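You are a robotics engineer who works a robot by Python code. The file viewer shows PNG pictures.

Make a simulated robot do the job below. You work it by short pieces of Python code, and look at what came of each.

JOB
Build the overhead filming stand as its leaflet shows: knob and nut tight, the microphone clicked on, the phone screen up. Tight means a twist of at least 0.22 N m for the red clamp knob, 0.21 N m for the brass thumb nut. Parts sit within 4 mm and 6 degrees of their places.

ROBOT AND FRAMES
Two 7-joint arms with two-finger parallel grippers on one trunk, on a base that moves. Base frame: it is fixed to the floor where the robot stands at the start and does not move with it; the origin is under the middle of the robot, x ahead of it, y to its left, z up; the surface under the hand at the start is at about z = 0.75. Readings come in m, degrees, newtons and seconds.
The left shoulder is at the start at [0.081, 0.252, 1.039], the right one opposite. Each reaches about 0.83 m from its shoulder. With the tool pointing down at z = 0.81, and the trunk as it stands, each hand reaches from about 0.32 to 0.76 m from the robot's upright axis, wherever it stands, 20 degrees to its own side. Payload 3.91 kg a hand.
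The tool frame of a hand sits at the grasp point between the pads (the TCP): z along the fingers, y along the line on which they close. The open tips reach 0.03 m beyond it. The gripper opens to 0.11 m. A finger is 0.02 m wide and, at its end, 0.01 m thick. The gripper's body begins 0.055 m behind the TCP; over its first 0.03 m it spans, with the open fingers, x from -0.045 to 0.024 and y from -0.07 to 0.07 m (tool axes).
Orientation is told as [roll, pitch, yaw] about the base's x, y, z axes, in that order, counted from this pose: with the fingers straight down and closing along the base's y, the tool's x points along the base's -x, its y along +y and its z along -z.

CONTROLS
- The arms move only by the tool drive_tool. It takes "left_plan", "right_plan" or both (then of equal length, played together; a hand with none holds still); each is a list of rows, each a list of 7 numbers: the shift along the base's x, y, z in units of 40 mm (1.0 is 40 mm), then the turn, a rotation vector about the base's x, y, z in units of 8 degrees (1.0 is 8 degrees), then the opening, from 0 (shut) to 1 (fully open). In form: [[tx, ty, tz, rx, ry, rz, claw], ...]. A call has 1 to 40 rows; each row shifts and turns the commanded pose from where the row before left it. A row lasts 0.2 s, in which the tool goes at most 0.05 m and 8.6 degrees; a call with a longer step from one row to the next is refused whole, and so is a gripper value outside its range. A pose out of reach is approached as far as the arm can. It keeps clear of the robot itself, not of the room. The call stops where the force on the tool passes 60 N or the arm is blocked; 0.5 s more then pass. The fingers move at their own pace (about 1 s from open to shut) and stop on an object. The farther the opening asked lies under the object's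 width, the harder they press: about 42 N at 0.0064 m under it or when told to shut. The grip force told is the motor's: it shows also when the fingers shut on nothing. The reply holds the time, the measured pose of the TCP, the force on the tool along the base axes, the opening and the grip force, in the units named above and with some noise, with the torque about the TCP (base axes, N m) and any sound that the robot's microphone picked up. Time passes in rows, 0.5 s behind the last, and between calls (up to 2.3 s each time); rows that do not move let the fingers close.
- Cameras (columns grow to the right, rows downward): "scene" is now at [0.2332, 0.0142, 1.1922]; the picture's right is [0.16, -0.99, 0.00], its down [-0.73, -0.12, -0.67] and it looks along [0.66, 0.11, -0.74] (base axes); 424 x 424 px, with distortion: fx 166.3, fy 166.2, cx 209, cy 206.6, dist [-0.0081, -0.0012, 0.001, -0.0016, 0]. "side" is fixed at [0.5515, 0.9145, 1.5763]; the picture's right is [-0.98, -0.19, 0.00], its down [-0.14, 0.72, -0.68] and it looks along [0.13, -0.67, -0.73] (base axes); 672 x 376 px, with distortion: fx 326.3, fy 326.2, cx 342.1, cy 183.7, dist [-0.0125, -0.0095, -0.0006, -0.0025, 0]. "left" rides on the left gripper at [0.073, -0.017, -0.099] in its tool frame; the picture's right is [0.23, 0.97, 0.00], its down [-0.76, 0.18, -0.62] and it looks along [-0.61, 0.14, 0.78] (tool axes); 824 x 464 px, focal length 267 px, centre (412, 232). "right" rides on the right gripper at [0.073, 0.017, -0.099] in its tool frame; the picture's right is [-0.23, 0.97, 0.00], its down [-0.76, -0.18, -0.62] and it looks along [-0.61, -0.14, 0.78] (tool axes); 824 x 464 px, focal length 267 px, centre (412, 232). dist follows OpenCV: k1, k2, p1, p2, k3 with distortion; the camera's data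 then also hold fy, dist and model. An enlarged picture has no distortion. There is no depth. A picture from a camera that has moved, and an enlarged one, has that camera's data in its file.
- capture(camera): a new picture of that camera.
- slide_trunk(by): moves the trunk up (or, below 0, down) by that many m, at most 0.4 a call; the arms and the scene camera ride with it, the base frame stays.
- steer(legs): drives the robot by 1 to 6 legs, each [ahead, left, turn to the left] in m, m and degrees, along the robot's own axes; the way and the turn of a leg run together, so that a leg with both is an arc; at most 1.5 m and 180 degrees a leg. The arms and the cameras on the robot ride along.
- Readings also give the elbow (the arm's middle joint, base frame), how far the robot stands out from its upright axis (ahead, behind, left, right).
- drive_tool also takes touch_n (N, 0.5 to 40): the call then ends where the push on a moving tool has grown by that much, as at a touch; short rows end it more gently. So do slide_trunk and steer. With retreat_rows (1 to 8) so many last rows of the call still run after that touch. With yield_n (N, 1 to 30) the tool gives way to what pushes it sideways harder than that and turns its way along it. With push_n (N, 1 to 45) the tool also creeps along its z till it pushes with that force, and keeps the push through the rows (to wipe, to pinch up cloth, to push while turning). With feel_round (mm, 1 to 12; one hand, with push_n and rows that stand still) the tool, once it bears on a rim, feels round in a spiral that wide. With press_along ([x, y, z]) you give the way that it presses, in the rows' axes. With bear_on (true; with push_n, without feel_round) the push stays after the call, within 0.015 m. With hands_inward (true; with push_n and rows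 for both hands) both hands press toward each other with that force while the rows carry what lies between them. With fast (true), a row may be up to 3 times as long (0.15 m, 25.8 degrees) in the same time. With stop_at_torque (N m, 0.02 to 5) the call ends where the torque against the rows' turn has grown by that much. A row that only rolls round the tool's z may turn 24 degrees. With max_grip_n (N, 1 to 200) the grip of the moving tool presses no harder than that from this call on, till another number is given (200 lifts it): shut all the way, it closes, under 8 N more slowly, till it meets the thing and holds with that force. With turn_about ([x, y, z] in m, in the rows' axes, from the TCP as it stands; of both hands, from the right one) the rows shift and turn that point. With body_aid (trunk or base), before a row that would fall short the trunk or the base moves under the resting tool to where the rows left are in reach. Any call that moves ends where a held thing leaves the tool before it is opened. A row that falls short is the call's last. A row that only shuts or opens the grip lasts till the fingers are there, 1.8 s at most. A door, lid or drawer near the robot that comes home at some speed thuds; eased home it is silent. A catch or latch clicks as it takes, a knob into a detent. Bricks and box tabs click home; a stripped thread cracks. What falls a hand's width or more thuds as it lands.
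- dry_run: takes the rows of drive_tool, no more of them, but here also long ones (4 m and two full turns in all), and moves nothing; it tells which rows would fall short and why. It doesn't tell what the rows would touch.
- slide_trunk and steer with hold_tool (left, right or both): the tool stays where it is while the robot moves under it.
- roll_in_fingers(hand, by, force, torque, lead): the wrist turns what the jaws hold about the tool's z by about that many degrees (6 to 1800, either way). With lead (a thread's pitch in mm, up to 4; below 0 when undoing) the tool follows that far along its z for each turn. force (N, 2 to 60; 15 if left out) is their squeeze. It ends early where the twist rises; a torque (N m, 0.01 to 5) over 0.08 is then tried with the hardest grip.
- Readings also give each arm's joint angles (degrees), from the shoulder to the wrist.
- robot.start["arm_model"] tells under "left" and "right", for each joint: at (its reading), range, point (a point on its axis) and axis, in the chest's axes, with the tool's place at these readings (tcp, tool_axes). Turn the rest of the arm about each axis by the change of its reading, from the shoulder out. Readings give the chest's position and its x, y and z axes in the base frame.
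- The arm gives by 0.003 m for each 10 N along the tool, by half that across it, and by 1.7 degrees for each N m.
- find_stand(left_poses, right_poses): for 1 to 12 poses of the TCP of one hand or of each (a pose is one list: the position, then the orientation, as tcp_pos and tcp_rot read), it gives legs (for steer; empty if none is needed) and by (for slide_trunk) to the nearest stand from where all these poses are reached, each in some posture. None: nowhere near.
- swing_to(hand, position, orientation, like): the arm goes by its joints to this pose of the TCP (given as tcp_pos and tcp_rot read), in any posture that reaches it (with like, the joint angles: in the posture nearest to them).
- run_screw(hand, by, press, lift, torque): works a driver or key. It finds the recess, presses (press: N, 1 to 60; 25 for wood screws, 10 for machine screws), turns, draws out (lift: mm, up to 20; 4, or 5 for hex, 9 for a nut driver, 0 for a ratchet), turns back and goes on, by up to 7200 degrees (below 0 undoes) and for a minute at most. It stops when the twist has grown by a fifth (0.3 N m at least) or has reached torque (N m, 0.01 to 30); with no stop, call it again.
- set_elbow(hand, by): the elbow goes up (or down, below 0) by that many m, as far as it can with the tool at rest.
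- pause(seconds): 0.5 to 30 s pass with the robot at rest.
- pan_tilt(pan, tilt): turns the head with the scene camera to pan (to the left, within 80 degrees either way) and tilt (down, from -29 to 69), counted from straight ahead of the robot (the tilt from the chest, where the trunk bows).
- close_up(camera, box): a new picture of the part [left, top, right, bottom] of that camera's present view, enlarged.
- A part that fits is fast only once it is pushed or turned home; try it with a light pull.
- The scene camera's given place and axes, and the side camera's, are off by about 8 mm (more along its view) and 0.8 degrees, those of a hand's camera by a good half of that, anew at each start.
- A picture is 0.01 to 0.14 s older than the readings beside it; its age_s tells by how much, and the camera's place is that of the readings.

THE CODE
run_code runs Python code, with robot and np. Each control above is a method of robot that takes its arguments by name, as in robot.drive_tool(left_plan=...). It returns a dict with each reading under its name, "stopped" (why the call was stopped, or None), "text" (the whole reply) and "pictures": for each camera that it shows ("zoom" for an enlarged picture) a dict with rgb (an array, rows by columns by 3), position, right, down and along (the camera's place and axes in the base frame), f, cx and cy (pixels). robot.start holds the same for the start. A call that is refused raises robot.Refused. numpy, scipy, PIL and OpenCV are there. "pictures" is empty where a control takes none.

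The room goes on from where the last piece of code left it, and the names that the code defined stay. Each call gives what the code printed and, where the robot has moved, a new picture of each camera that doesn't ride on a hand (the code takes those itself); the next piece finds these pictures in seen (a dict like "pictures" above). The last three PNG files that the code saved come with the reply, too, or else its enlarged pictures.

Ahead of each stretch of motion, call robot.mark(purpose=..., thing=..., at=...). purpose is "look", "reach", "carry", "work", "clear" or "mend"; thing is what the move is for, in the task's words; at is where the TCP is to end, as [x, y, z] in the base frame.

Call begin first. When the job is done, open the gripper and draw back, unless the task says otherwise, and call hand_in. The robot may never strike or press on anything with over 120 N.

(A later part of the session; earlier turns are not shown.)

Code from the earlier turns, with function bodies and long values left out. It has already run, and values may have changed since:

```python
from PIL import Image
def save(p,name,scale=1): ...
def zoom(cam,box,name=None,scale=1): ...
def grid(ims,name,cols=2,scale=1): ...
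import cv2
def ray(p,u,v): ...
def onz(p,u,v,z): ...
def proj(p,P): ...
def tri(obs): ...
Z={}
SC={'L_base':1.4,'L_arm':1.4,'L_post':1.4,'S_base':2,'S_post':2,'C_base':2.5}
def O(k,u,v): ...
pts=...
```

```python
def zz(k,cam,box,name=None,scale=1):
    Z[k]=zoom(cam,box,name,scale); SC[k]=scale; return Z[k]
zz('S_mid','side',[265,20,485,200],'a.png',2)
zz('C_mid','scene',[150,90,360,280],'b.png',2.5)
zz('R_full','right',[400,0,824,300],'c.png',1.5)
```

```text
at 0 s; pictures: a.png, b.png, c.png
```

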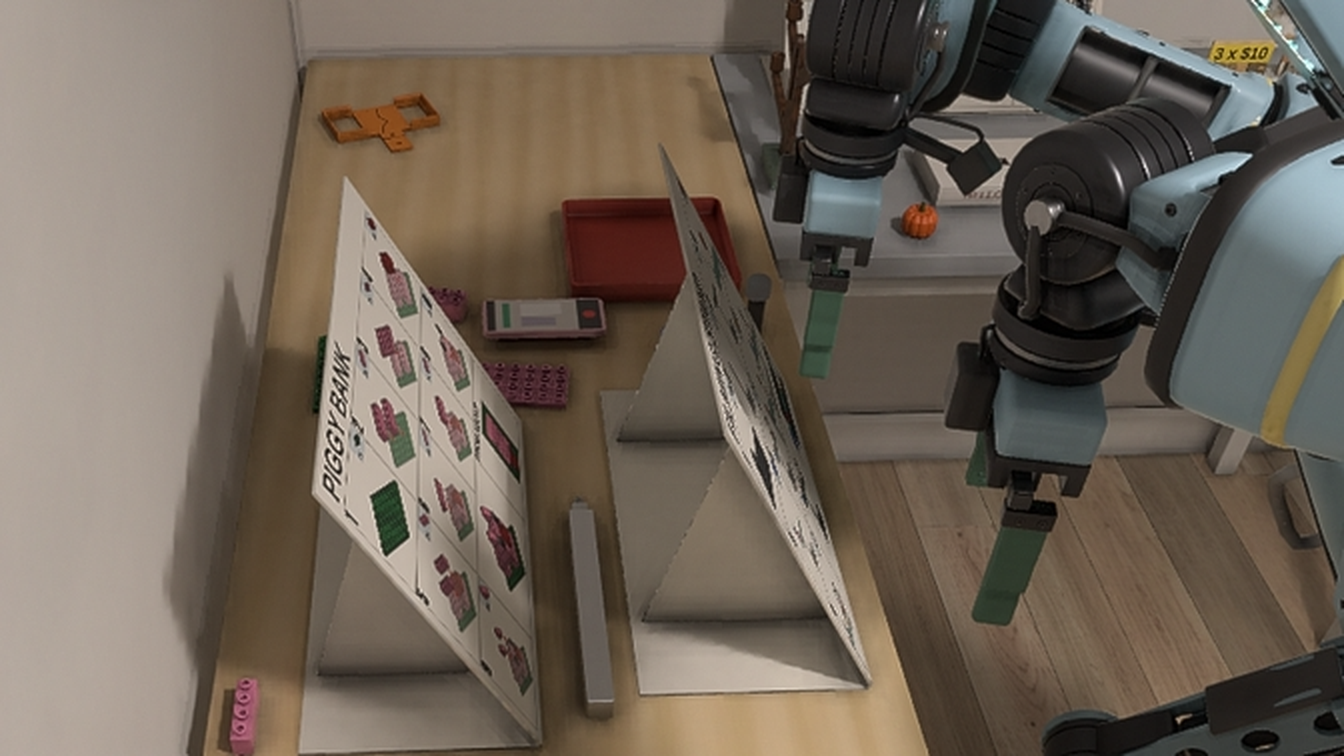

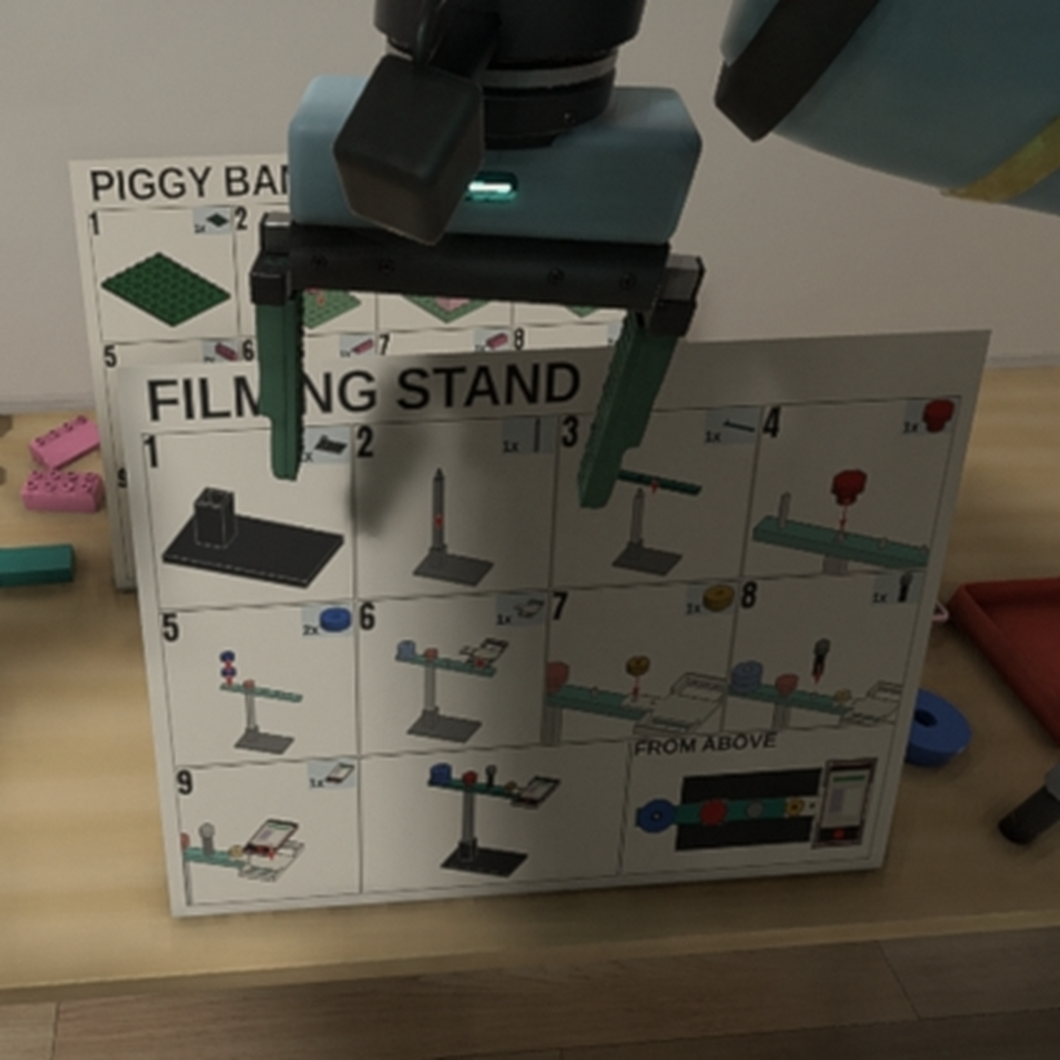

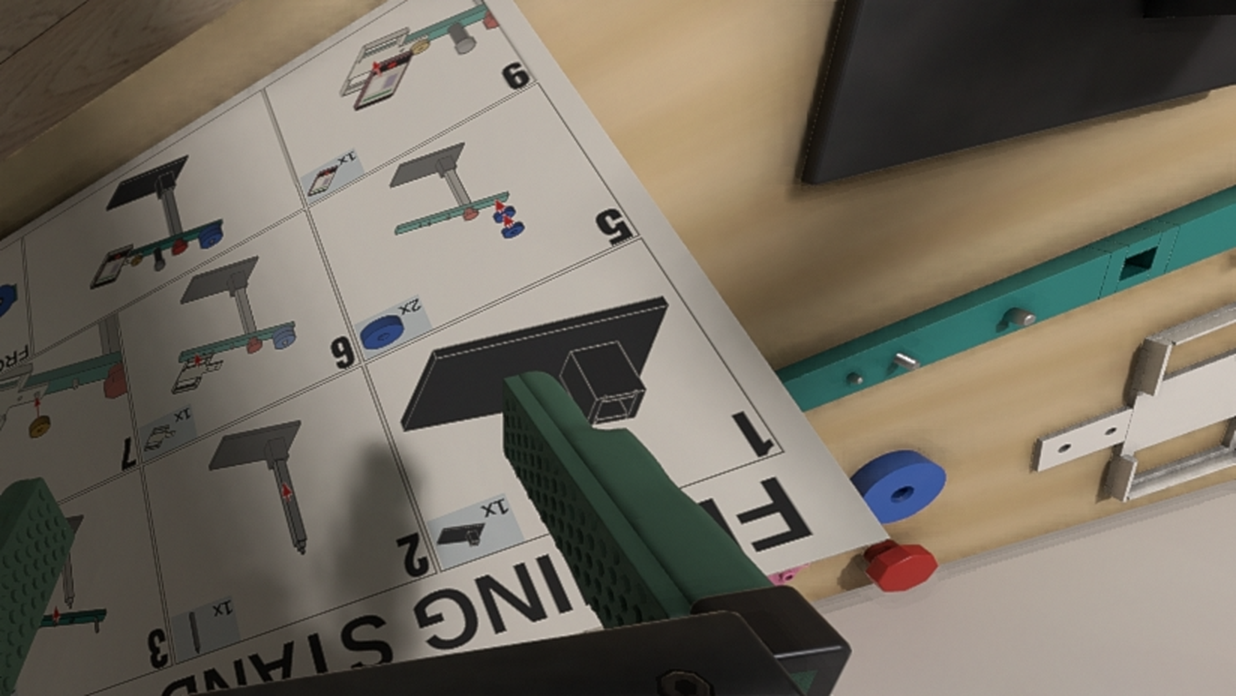

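```python
zz('S_far','side',[235,218,345,345],'a.png',2)
zz('S_cr','side',[245,262,345,318],'b.png',2)
zz('L_lf','left',[150,30,350,230],'c.png',1.5)
```

```text
at 0 s; pictures: a.png, b.png, c.png
```

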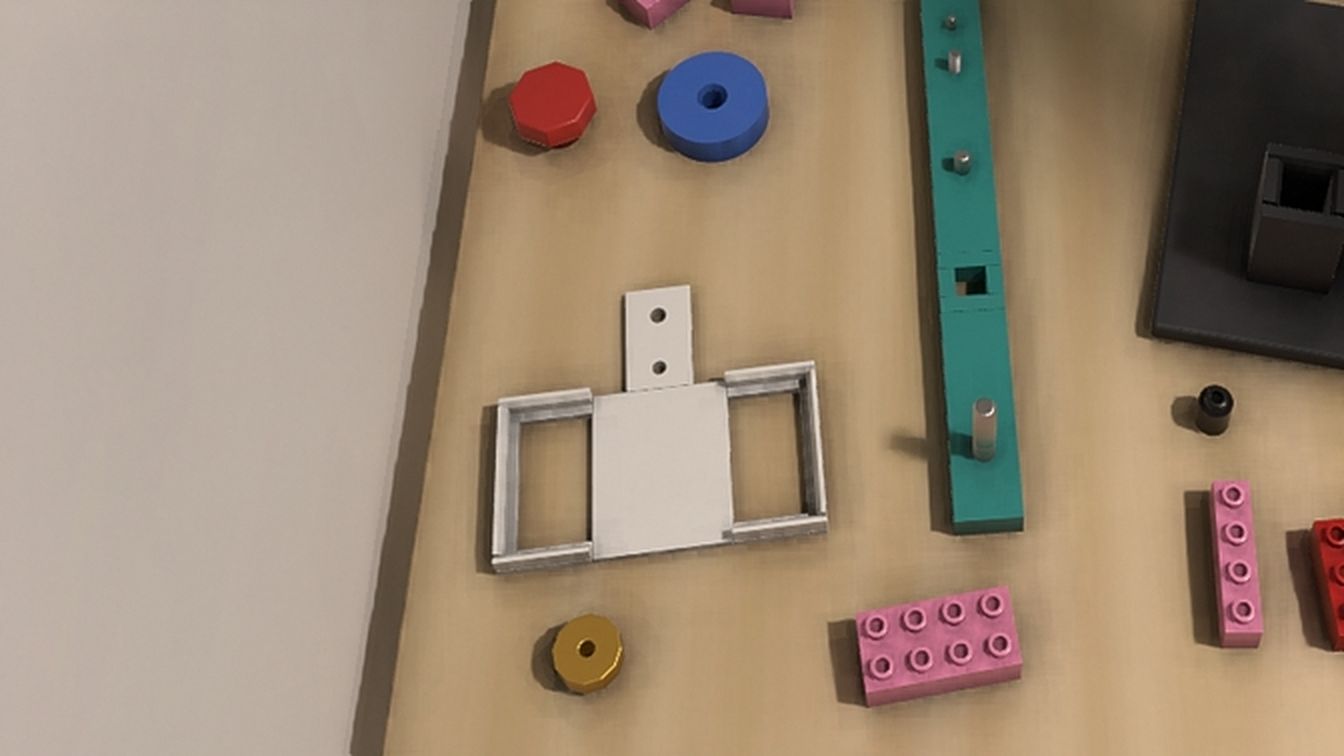

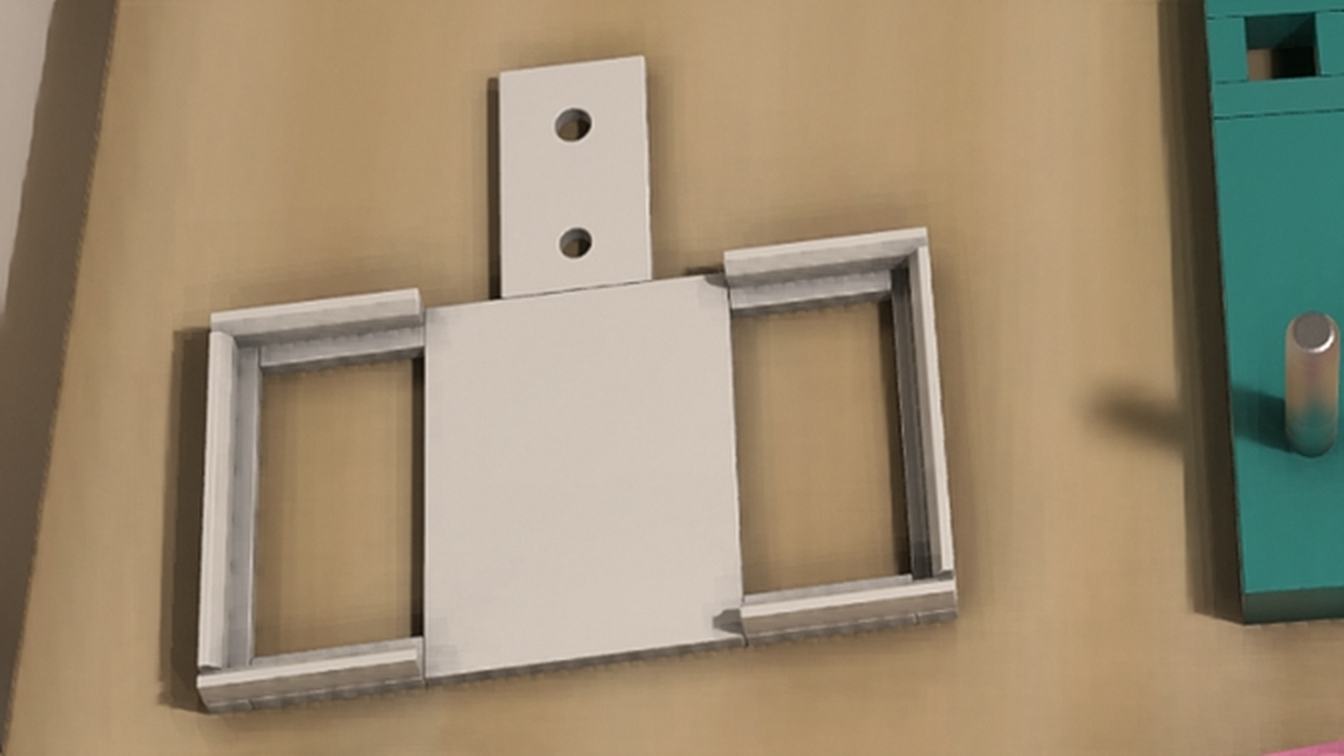

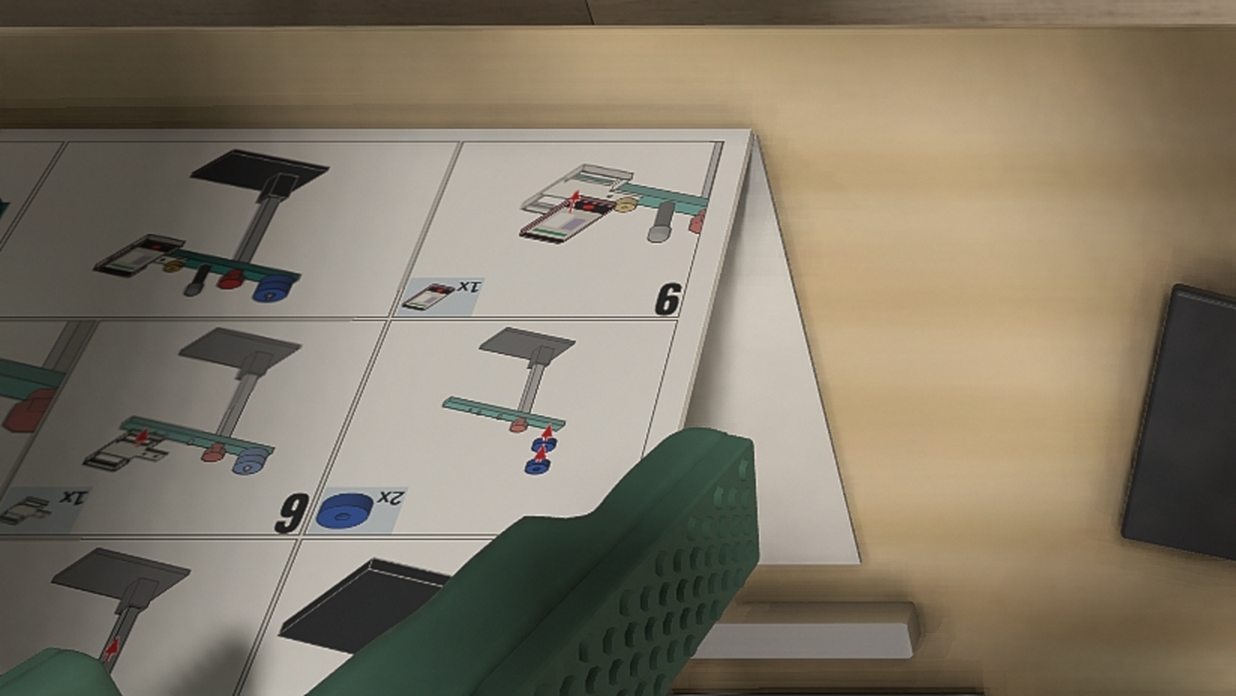

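```python
from scipy.optimize import least_squares
from scipy.spatial.transform import Rotation as Rot
CAM={'L':'left','R':'right','S':'side','C':'scene'}
corr={c:np.zeros(6) for c in 'LRSC'}
def fix(p,c,cr=None):
    cr=corr[c] if cr is None else cr
    Rm=np.stack([p['right'],p['down'],p['along']],1)
    U,_,Vt=np.linalg.svd(Rm);Rm=U@Vt
    q=dict(p); q['position']=np.array(p['position'])+Rm@cr[:3]
    R2=Rm@Rot.from_rotvec(cr[3:]).as_matrix()
    q['right'],q['down'],q['along']=R2.T
    return q
def O(k,u,v,raw=False):
    s=SC[k]; return (Z[k] if raw else fix(Z[k],k[0]),(u+.5)/s-.5,(v+.5)/s-.5)
def T(*obs): return tri([O(*o) for o in obs])
def OZ(k,u,v,z): return onz(*O(k,u,v),z)
def PR(k,P): return (proj(fix(Z[k],k[0]),P)+.5)*SC[k]-.5
pts['D'].append(('R_full',806,184))
pts['pin_s'].append(('R_full',858,380)); pts['stud'].append(('R_full',914,366)); pts['micpin'].append(('R_full',1028,319))
pts['ch1']+= [('R_full',1065,448),('S_cr',573,125)]
pts['ch2']+= [('R_full',1111,431),('S_cr',575,243)]
pts['w']+=[('R_full',902,493),('S_far',712,96)]
pts['h1'].append(('R_full',1126,257));pts['h3'].append(('R_full',1150,269))
pts['knob']=[('R_full',907,567),('S_far',553,98)]
pts['fTL']=[('S_mid',723,437),('C_mid',115,368)]
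pts['fTR']=[('S_mid',660,143),('C_mid',992,330)]
pts['fBL']=[('S_mid',871,682),('C_mid',173,917),('L_lf',751,129)]
pts['rTL']=[('S_mid',311,492),('C_mid',68,160)]
pts['tab1']=[('L_arm',683,407),('S_cr',644,56),('R_full',1041,439),('C_base',552,150)]
pts['tab2']=[('L_arm',681,465),('S_cr',499,73),('R_full',1038,471),('C_base',560,110)]
pts['lf2'].append(('C_mid',116,586))
KZ={'lf1':0.7515}  # soft height priors
def BA(pts,verbose=True,same=[['A','B','C','D','tab1'][:4],['h1','h2','h3','h4','ae1','ae2'],['fTL','fTR','rTL'],['ch1','ch2','tab1','tab2'],['p1','p2']],known={}):
    names=list(pts); X0=np.array([T(*pts[k])[0] for k in names])
    sig={'L':(.003,.0048),'R':(.003,.0048),'S':(.006,.009),'C':(.006,.009)}
    def res(x):
        cr={c:x[6*i:6*i+6] for i,c in enumerate('LRSC')}
        X=x[24:].reshape(-1,3); r=[]; F={}
        for n,P in zip(names,X):
            for k,u,v in pts[n]:
                if k not in F: F[k]=fix(Z[k],k[0],cr[k[0]])
                _,uu,vv=O(k,u,v,True)
                dist=np.linalg.norm(P-F[k]['position'])
                s=np.hypot(1.5/SC[k],0.0004*F[k]['f']/dist)
                r+=list((proj(F[k],P)-[uu,vv])/s)
            if n in KZ: r.append((P[2]-KZ[n])/0.003)
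            if n in known: r+=list((P-known[n][0])/known[n][1])
        for g in same:
            zs=np.array([X[names.index(n),2] for n in g if n in names]); r+=list((zs-zs.mean())/0.0006)
        for c in 'LRSC':
            r+=list(cr[c][:3]/sig[c][0])+list(cr[c][3:]/sig[c][1])
        return np.array(r)
    s=least_squares(res,np.r_[np.concatenate([corr[c] for c in 'LRSC']),X0.ravel()],loss='soft_l1',f_scale=2.0,x_scale=0.001)
    for i,c in enumerate('LRSC'): corr[c]=s.x[6*i:6*i+6]
    cov=np.linalg.inv(s.jac.T@s.jac); sd=np.sqrt(np.diag(cov))
    print('cost',s.cost,len(s.fun))
    for i,c in enumerate('LRSC'): print(c,corr[c][:3]*1000,np.degrees(corr[c][3:]))
    out={}
    for j,n in enumerate(names):
        out[n]=s.x[24+3*j:27+3*j]
        if verbose: print(n,out[n],T(*pts[n])[1],(sd[24+3*j:27+3*j]*1000).round(1))
    return out
W=BA(pts)
```

```text
cost 37.38016666584628 230
L [ 0.2072 -0.7966  7.6971] [ 0.2107 -0.0824 -0.1791]
R [-0.06    0.459  -2.6506] [0.0071 0.0641 0.1237]
S [1.5418 0.1456 1.8698] [-0.2822  0.2338 -0.2327]
C [  1.8394  -5.5156 -22.525 ] [ 0.0488 -0.2714  0.2054]
A [0.428  0.285  0.7602] [0.0004, 0.0011, 0.001] [2.7 2.3 2.6]
B [0.4271 0.4838 0.7608] [0.0002, 0.0001, 0.0004] [2.8 2.6 2.6]
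C [0.5455 0.485  0.7603] [0.0002, 0.0002] [2.9 2.7 2.6]
D [0.5463 0.2854 0.76  ] [0.0005, 0.0001, 0.0003, 0.0005] [2.8 2.3 2.6]
pin_s [0.6686 0.34   0.7711] [0.0001, 0.0001, 0.0003, 0.0004] [3.  2.4 2.6]
stud [0.6618 0.3649 0.7774] [0.0002, 0.0001, 0.0008, 0.0006] [3.  2.5 2.5]
micpin [0.6468 0.421  0.7754] [0.0003, 0.0, 0.0003, 0.0001] [3.  2.6 2.5]
tall [0.6101 0.5589 0.8069] [0.0, 0.0] [3.  2.9 2.5]
h1 [0.6263 0.4707 0.7638] [0.0003, 0.0001, 0.0006, 0.0003] [3.  2.7 2.6]
h2 [0.6228 0.4844 0.7636] [0.0003, 0.0002, 0.0004] [3.  2.7 2.6]
h3 [0.637  0.4879 0.7635] [0.0006, 0.0002, 0.0008, 0.0003] [3.  2.7 2.6]
h4 [0.6401 0.4744 0.7638] [0.0002, 0.0002, 0.0004] [3.  2.7 2.6]
ae1 [0.6735 0.2673 0.7634] [0.0001, 0.0001] [3.2 2.4 2.6]
ae2 [0.7008 0.2748 0.7638] [0.0002, 0.0002] [3.3 2.5 2.6]
so1 [0.4666 0.4174 0.8236] [0.0008, 0.0005, 0.0009] [2.7 2.5 2.4]
so2 [0.467  0.4537 0.8213] [0.0003, 0.0004, 0.0004] [2.7 2.5 2.4]
so4 [0.5053 0.4174 0.8215] [0.0002, 0.0004, 0.0006] [2.7 2.5 2.4]
p1 [0.6153 0.1864 0.7709] [0.0002, 0.0002] [2.9 2.4 2.6]
p2 [0.6357 0.1911 0.7709] [0.0, 0.0] [3.  2.4 2.6]
lf1 [0.5973 0.1582 0.7511] [0.0001, 0.0001] [2.9 2.5 2.5]
lf2 [0.6664 0.2287 0.7534] [0.0008, 0.0008, 0.0012] [3.1 2.4 2.7]
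ch1 [0.7722 0.5185 0.7525] [0.0001, 0.0004, 0.0002, 0.0005] [3.4 2.9 2.7]
ch2 [0.7641 0.5432 0.7524] [0.0001, 0.0003, 0.0003, 0.0003] [3.4 3.  2.7]
w [0.7769 0.4055 0.7662] [0.0002, 0.0002, 0.0003, 0.0003] [3.4 2.7 2.7]
knob [0.8503 0.4277 0.7755] [0.0016, 0.0016] [3.7 2.9 2.8]
fTL [0.5581 0.1511 1.0129] [0.0003, 0.0003] [2.7 2.4 2.3]
fTR [ 0.6532 -0.2623  1.0137] [0.0003, 0.0003] [3.6 4.  2.4]
fBL [0.4096 0.1139 0.7551] [0.0019, 0.001, 0.0008] [2.8 2.5 3.1]
rTL [0.8147 0.2645 1.0137] [0.0, 0.0] [3.4 2.7 2.3]
tab1 [0.762  0.5    0.7512] [0.0008, 0.0006, 0.0004, 0.0003] [3.4 2.9 2.7]
tab2 [0.7906 0.5101 0.7523] [0.0003, 0.0001, 0.0002, 0.0004] [3.5 2.9 2.7]
at 0 s; pictures: none, as the robot has not moved
```

```python
zz('S_rob','side',[400,0,672,320],'a.png',2)
zz('S_wr','side',[420,20,600,175],'b.png',2)
zz('C_wr','scene',[180,0,424,190],'c.png',2.5)
a13=np.radians(12.95); dv=np.array([np.cos(a13),np.sin(a13),0]); lv=np.array([-np.sin(a13),np.cos(a13),0])
def DL(P): return np.array([P@dv,P@lv,P[2]])
def XY(d,l,z): return d*dv+l*lv+np.array([0,0,z])
for n,(k,u,v,z) in dict(nut=('S_far',587,649,.762),sh1=('S_post',557,161,.772),sh2=('S_post',613,159,.772),ten1=('S_post',563,145,.768),ten2=('S_post',599,144,.768),stud=('S_post',579,131,.765),gus=('S_post',735,432,.752),gus2=('S_mid',617,441,.752),
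   ph1=('S_mid',481,299,.77),ph2=('S_mid',607,334,.765),tabFR=('S_mid',711,56,.75),tabBR=('S_mid',309,61,.75),edge=('L_lf',600,27,.75),w2=('C_mid',924,718,.766)).items():
    P=OZ(k,u,v,z); print(n,P,DL(P))
for n in W: print(n,DL(W[n]))
```

```text
nut [0.754  0.6707 0.762 ] [0.8851 0.4847 0.762 ]
sh1 [ 0.6898 -0.0371  0.772 ] [ 0.6639 -0.1907  0.772 ]
sh2 [ 0.6692 -0.0423  0.772 ] [ 0.6427 -0.1912  0.772 ]
ten1 [ 0.6898 -0.0515  0.768 ] [ 0.6607 -0.2048  0.768 ]
ten2 [ 0.6764 -0.0548  0.768 ] [ 0.6469 -0.205   0.768 ]
stud [ 0.6857 -0.0646  0.765 ] [ 0.6538 -0.2166  0.765 ]
gus [0.606  0.0744 0.752 ] [ 0.6073 -0.0633  0.752 ]
gus2 [ 0.6645 -0.1729  0.752 ] [ 0.6088 -0.3175  0.752 ]
ph1 [ 0.8444 -0.3714  0.77  ] [ 0.7397 -0.5512  0.77  ]
ph2 [ 0.6999 -0.3382  0.765 ] [ 0.6063 -0.4864  0.765 ]
tabFR [ 0.6617 -1.1017  0.75  ] [ 0.398  -1.2219  0.75  ]
tabBR [ 1.2253 -0.9699  0.75  ] [ 0.9768 -1.2198  0.75  ]
edge [0.3897 0.0596 0.75  ] [ 0.3932 -0.0292  0.75  ]
w2 [ 0.6173 -0.3492  0.766 ] [ 0.5234 -0.4787  0.766 ]
A [0.481  0.1818 0.7602]
B [0.5247 0.3757 0.7608]
C [0.6404 0.3504 0.7603]
D [0.5963 0.1557 0.76  ]
pin_s [0.7277 0.1815 0.7711]
stud [0.7267 0.2073 0.7774]
micpin [0.7247 0.2653 0.7754]
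tall [0.7199 0.408  0.8069]
h1 [0.7159 0.3184 0.7638]
h2 [0.7155 0.3325 0.7636]
h3 [0.7301 0.3328 0.7635]
h4 [0.7301 0.3189 0.7638]
ae1 [0.7163 0.1096 0.7634]
ae2 [0.7446 0.1107 0.7638]
so1 [0.5483 0.3023 0.8236]
so2 [0.5568 0.3375 0.8213]
so4 [0.586  0.2935 0.8215]
p1 [0.6414 0.0438 0.7709]
p2 [0.6624 0.0437 0.7709]
lf1 [0.6176 0.0204 0.7511]
lf2 [0.7007 0.0736 0.7534]
ch1 [0.8688 0.3322 0.7525]
ch2 [0.8664 0.3581 0.7524]
w [0.848  0.2211 0.7662]
knob [0.9245 0.2262 0.7755]
fTL [0.5777 0.0222 1.0129]
fTR [ 0.5778 -0.402   1.0137]
fBL [0.4247 0.0192 0.7551]
rTL [0.8532 0.0752 1.0137]
tab1 [0.8547 0.3165 0.7512]
tab2 [0.8847 0.3199 0.7523]
at 0 s; pictures: a.png, b.png, c.png
```

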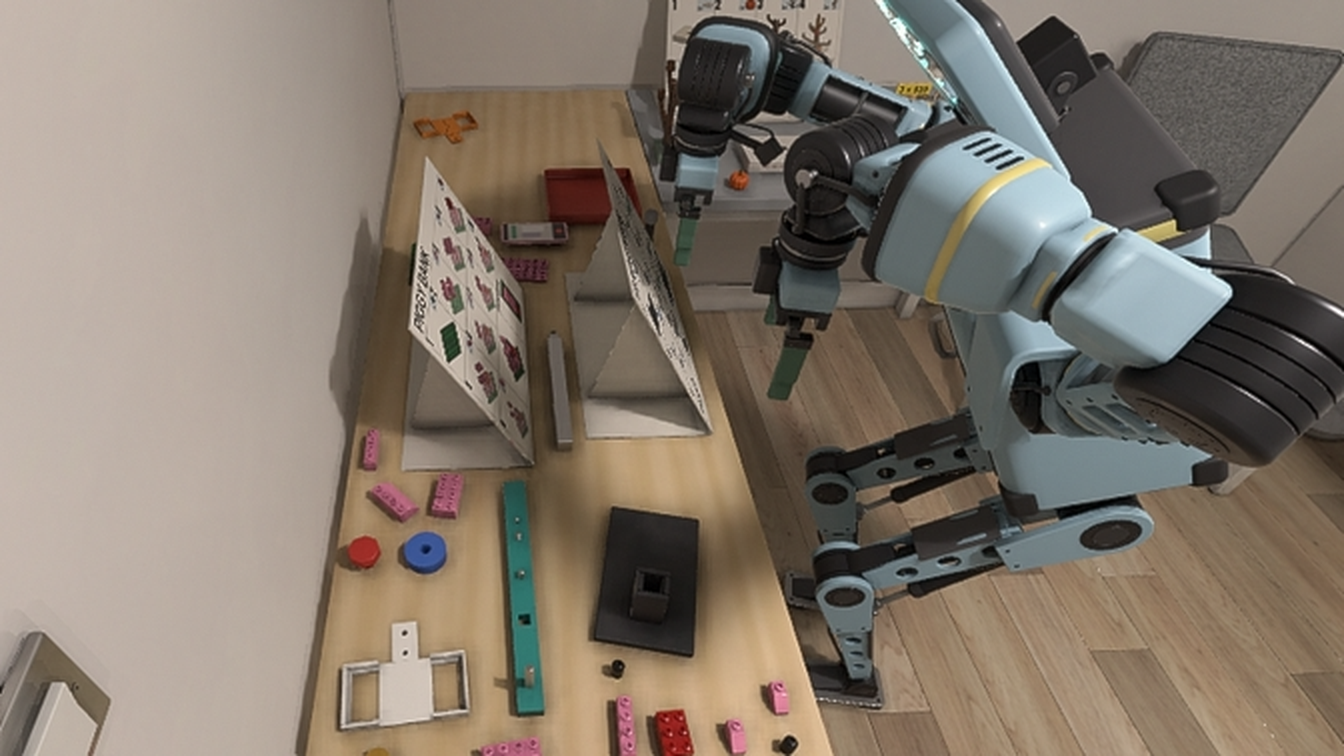

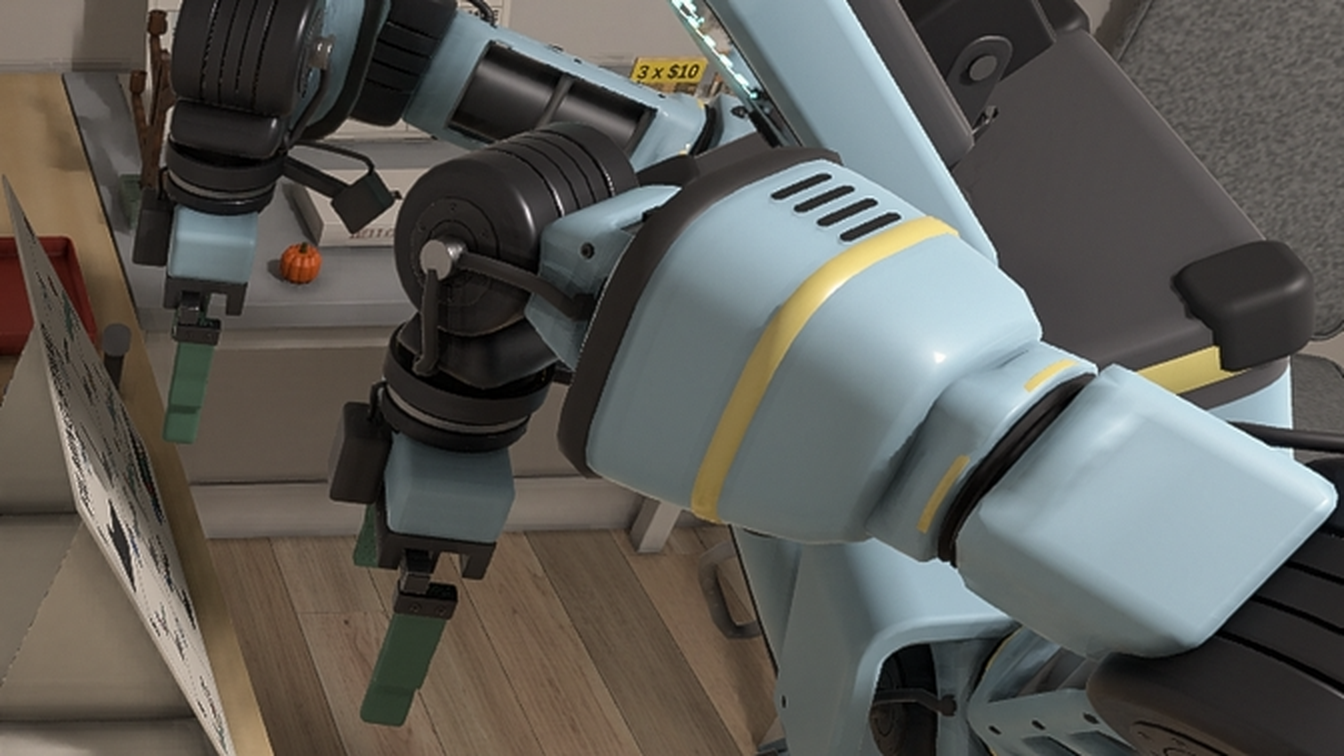

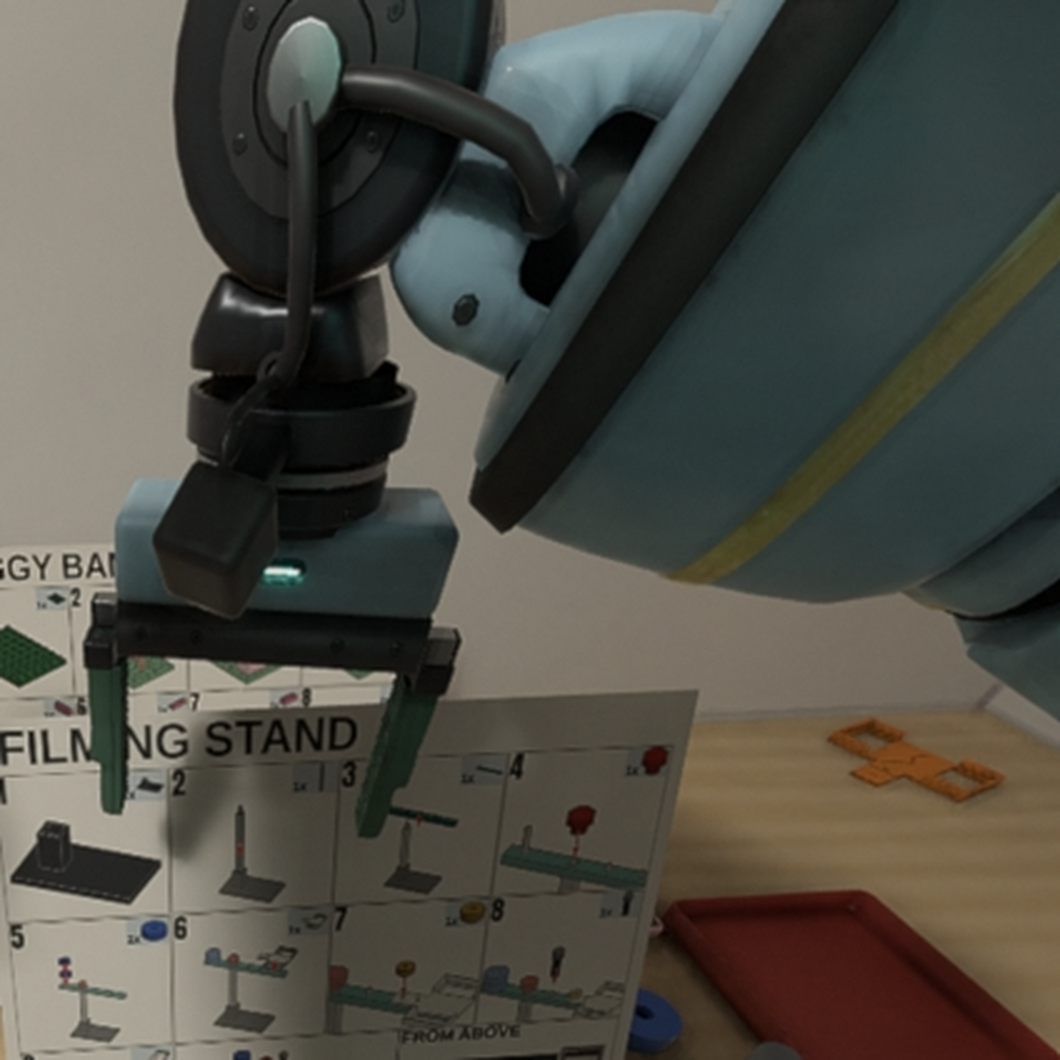

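```python
for nm,ps in dict(knob=[[0.85,0.428,0.78,0,0,13]],nut=[[0.79,0.64,0.78,0,0,13]],post=[[0.645,0.10,0.78,0,0,-77]],
   all=[[0.85,0.428,0.78,0,0,13],[0.79,0.64,0.78,0,0,13],[0.486,0.435,1.02,0,0,0],[0.486,0.24,1.02,0,0,0]]).items():
    r=robot.find_stand(left_poses=ps); print(nm,r)
```

```text
knob {'stopped': None, 'text': 'legs: [[0.3, 0.0, 0.0]]\nby: 0.0', 'legs': [[0.3, 0.0, 0.0]], 'by': 0.0, 'pictures': {}}
nut {'stopped': None, 'text': 'legs: [[0.225, 0.225, 0.0]]\nby: 0.0', 'legs': [[0.225, 0.225, 0.0]], 'by': 0.0, 'pictures': {}}
post {'stopped': None, 'text': 'legs: [[0.075, 0.0, 0.0]]\nby: 0.0', 'legs': [[0.075, 0.0, 0.0]], 'by': 0.0, 'pictures': {}}
all {'stopped': None, 'text': 'legs: [[0.15, 0.15, 0.0], [0.0, 0.0, -30.0]]\nby: -0.1', 'legs': [[0.15, 0.15, 0.0], [0.0, 0.0, -30.0]], 'by': -0.1, 'pictures': {}}
at 0 s; pictures: scene, side
```

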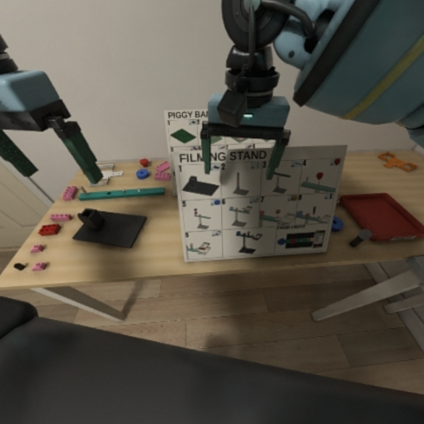

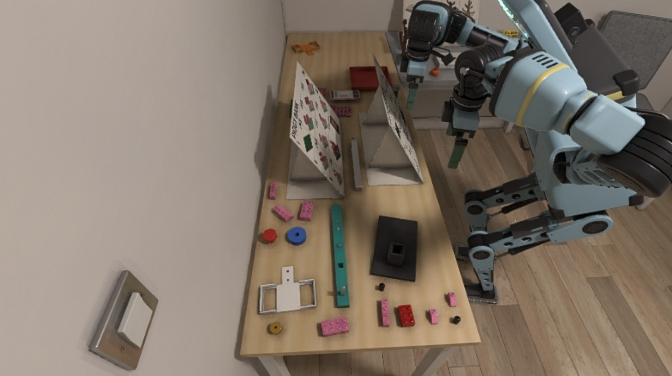

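```python
from PIL import ImageDraw
AM=robot.start['arm_model']
R0=np.diag([-1.,1,-1])
def Rm(rpy): return Rot.from_euler('xyz',rpy,degrees=True).as_matrix()@R0
def rpy(R): return Rot.from_matrix(R@R0).as_euler('xyz',degrees=True)
def rodr(a,t):
    K=np.array([[0,-a[2],a[1]],[a[2],0,-a[0]],[-a[1],a[0],0]]); return np.eye(3)+np.sin(t)*K+(1-np.cos(t))*K@K
AMn={h:dict(at=np.array(m['at']),P=np.array(m['point']),A=np.array(m['axis'])/np.linalg.norm(m['axis'],axis=1)[:,None],tcp=np.array(m['tcp']),R=np.array(m['tool_axes']).T,rng=np.array(m['range'])) for h,m in AM.items()}
def fk(h,q,ch):
    m=AMn[h]; R=ch[1].copy(); t=ch[0].copy(); Ps=[];As=[]
    for i in range(7):
        Ps.append(R@m['P'][i]+t); As.append(R@m['A'][i])
        Ri=rodr(m['A'][i],np.radians(q[i]-m['at'][i])); t=t+R@(m['P'][i]-Ri@m['P'][i]); R=R@Ri
    return R@m['tcp']+t,R@m['R'],np.array(Ps),np.array(As)
def chest(r): 
    Rc=np.array(r['chest axes']).T; U,_,Vt=np.linalg.svd(Rc); return np.array(r['chest position'],float),U@Vt
st=robot.start; ch0=chest(st)
for h in ('left','right'):
    p,R,Ps,As=fk(h,st[h+'_joint angles'],ch0); print(p,rpy(R)); print(Ps)
    print('upper',np.linalg.norm(Ps[3]-Ps[1]),'fore',np.linalg.norm(Ps[5]-Ps[3]),'hand',np.linalg.norm(p-Ps[5]))
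def spheres(h,q,ch):
    p,R,Ps,As=fk(h,q,ch); S=[]
    sh,el,wr=Ps[1],Ps[3],Ps[5]; fa=(Ps[4]-wr)/np.linalg.norm(Ps[4]-wr)
    S.append((sh,.07,'sh'))
    for t in (.25,.5,.75): S.append((sh+(el-sh)*t,.055,'up'))
    for s in (-.02,.02): S.append((el+As[3]*s,.055,'el'))
    for t,r in ((.105,.072),(.14,.07),(.18,.055),(.23,.045)): S.append((wr+fa*t,r,'fore'))
    for s in (-.02,.02): S.append((wr+As[5]*s,.045,'wr'))
    S.append((p-R[:,2]*.135,.04,'fl'))
    for y in (-.04,0,.04): S.append((p+R@[-.008,y,-.085],.036,'body'))
    S.append((p+R@[.078,-.017 if h=='left' else .017,-.108],.024,'cam'))
    return S
def overlay(k,S,name,pts_=()):
    im=Image.fromarray(Z[k]['rgb']).resize((int(Z[k]['rgb'].shape[1]*SC[k]),int(Z[k]['rgb'].shape[0]*SC[k])),Image.LANCZOS); d=ImageDraw.Draw(im)
    F=fix(Z[k],k[0])
    for c,r,n in S:
        v=c-F['position']; 
        if v@F['along']<=r: continue
        D=np.linalg.norm(v); e=v/D; a=np.cross(e,[0,0,1.]); a/=np.linalg.norm(a); b=np.cross(e,a)
        th=np.linspace(0,6.3,30); ring=c-e*r*r/D+r*np.sqrt(max(1-r*r/D/D,0))*(np.outer(np.cos(th),a)+np.outer(np.sin(th),b))
        d.line([tuple(x) for x in PR(k,ring)],fill=(255,255,0))
    for P in pts_:
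        u,v=PR(k,P); d.line([u-5,v,u+5,v],fill=(255,0,0)); d.line([u,v-5,u,v+5],fill=(255,0,0))
    im.save(name)
S=spheres('left',st['left_joint angles'],ch0)+spheres('right',st['right_joint angles'],ch0)
tips=[np.array(st[h+'_tcp_pos'])+[sx*.01,s*.055,-.03] for h in('left','right') for s in(-1,1) for sx in(-1,1)]
overlay('S_rob',S,'a.png',tips+[ch0[0],np.array([.2332,.0142,1.1922]),np.zeros(3)]); overlay('C_wr',S,'b.png',tips)
zz('S_top','side',[500,0,672,150],'c.png',2)
```

```text
[0.3945 0.2815 1.0797] [-0.0688  0.0525 -0.0378]
[[0.0809 0.1825 1.0389]
 [0.0809 0.2525 1.0389]
 [0.0987 0.3272 1.1027]
 [0.1659 0.4887 1.2595]
 [0.2501 0.4322 1.2768]
 [0.3947 0.2818 1.2697]
 [0.3947 0.2817 1.2147]]
upper 0.33416023143736273 fore 0.3086427415095791 hand 0.1899849467721065
[0.4989 0.0046 1.0377] [-0.003  -0.0272 -0.0614]
[[ 0.0809 -0.1815  1.0389]
 [ 0.0809 -0.2515  1.0389]
 [ 0.1765 -0.266   1.0635]
 [ 0.4021 -0.2713  1.1287]
 [ 0.4521 -0.1889  1.1646]
 [ 0.4988  0.0046  1.2277]
 [ 0.4988  0.0046  1.1727]]
upper 0.33413423672632225 fore 0.30868945623950195 hand 0.19004033782331575
at 0 s; pictures: a.png, b.png, c.png
```

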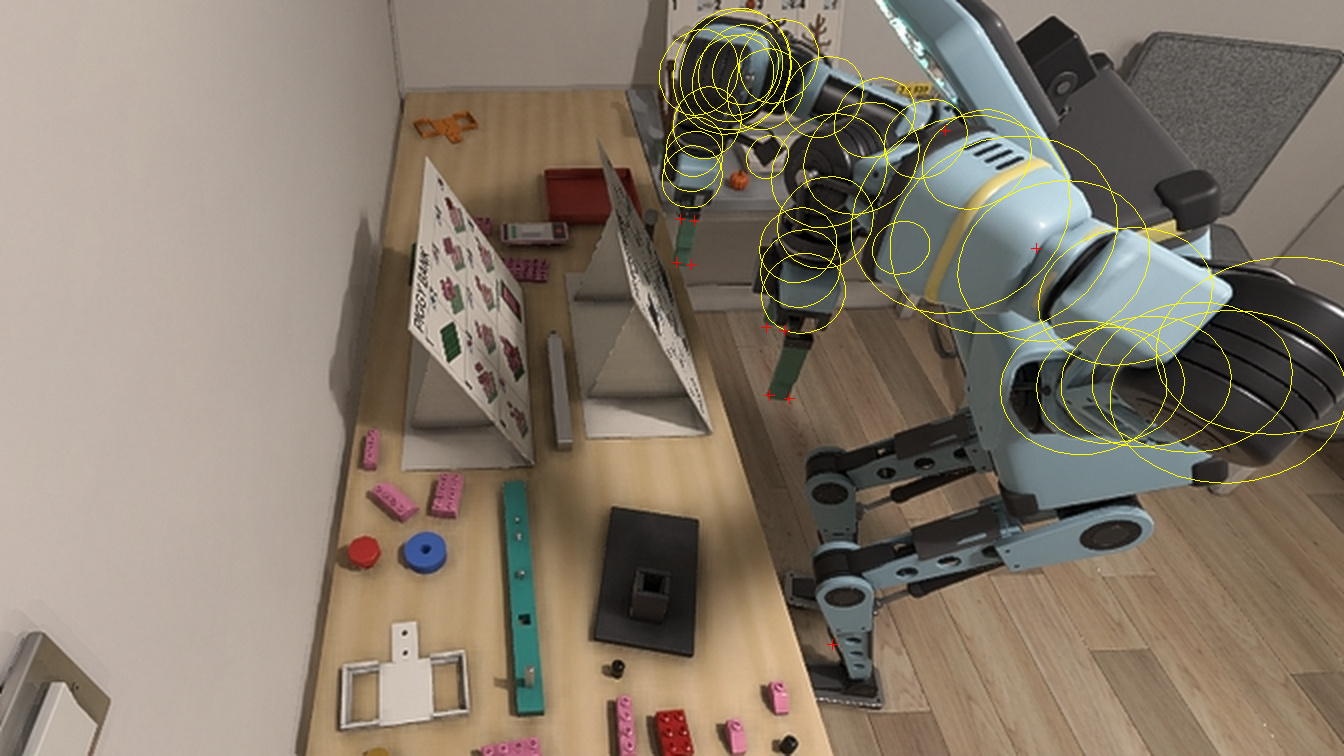

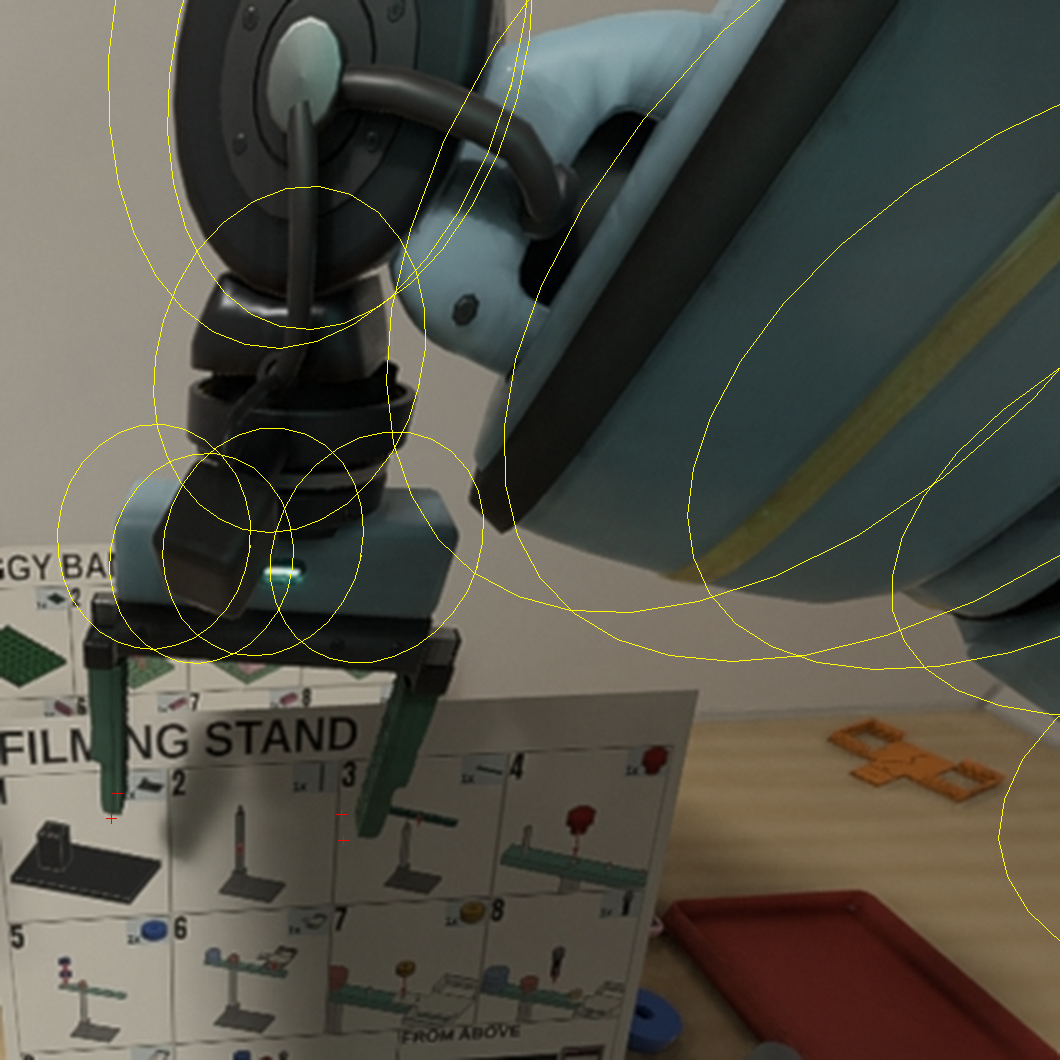

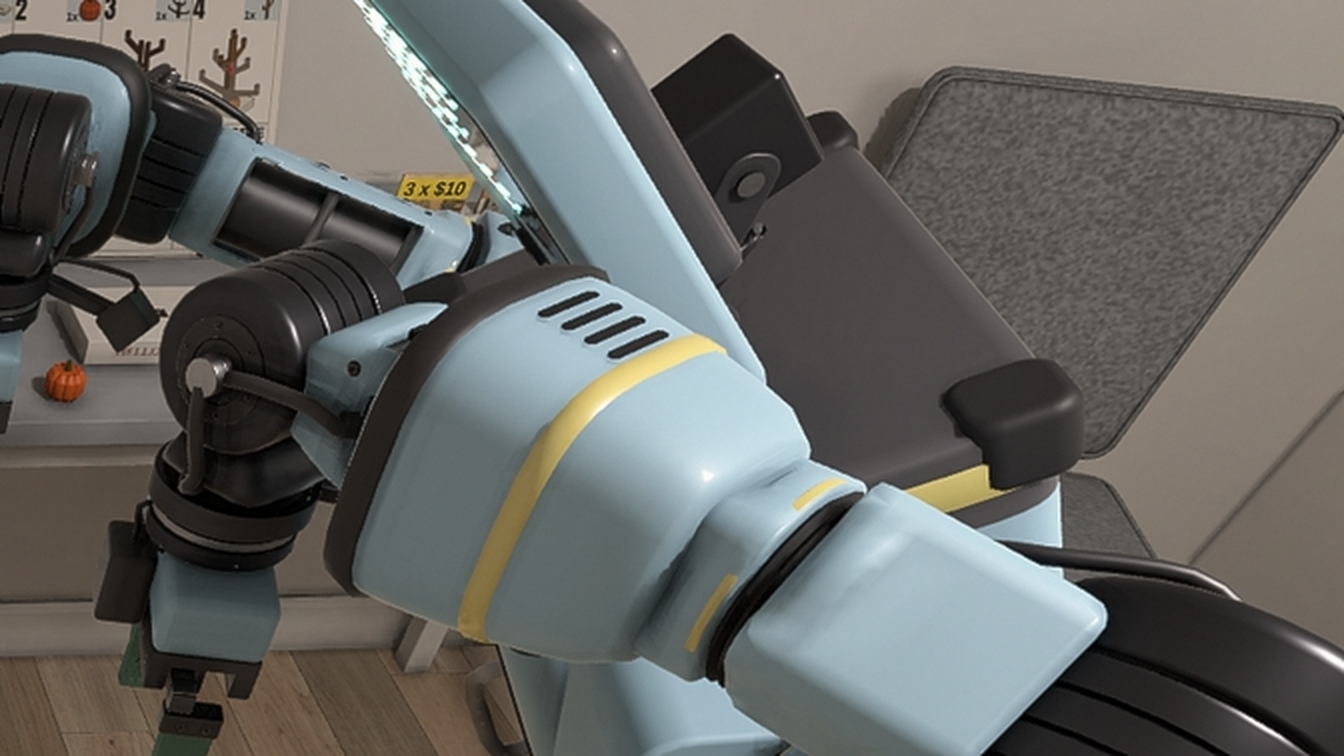

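```python
def tips(r,h):
    p=np.array(r[h+'_tcp_pos']);R=Rm(r[h+'_tcp_rot']);g=r[h+'_finger_gap']/2
    return {(sx,s):p+R@[sx*.01,s*g,.03] for s in(-1,1) for sx in(-1,1)}
TP=list(tips(st,'left').values())+list(tips(st,'right').values())
def ovim(k,P):
    overlay(k,[],'/tmp/t.png',P); return np.array(Image.open('/tmp/t.png'))
zz('C_t1','scene',[195,150,235,190],None,1.4);zz('C_t2','scene',[250,150,290,190],None,1.4);zz('C_t3','scene',[72,153,112,193],None,1.4);zz('C_t4','scene',[5,145,45,185],None,1.4)
grid([ovim(k,TP) for k in ('C_t1','C_t2','C_t3','C_t4')],'a.png',2)
zz('S_t1','side',[395,80,475,175],None,2); overlay('S_t1',[],'b.png',TP)
zz('L_t1','left',[240,140,320,210],None,.8);zz('L_t2','left',[470,185,550,255],None,.8);zz('R_t1','right',[270,190,350,260],None,.8);zz('R_t2','right',[480,145,560,215],None,.8)
grid([ovim(k,TP) for k in ('L_t1','L_t2','R_t1','R_t2')],'c.png',2)
```

```text
at 0 s; pictures: b.png, t.png, c.png
```

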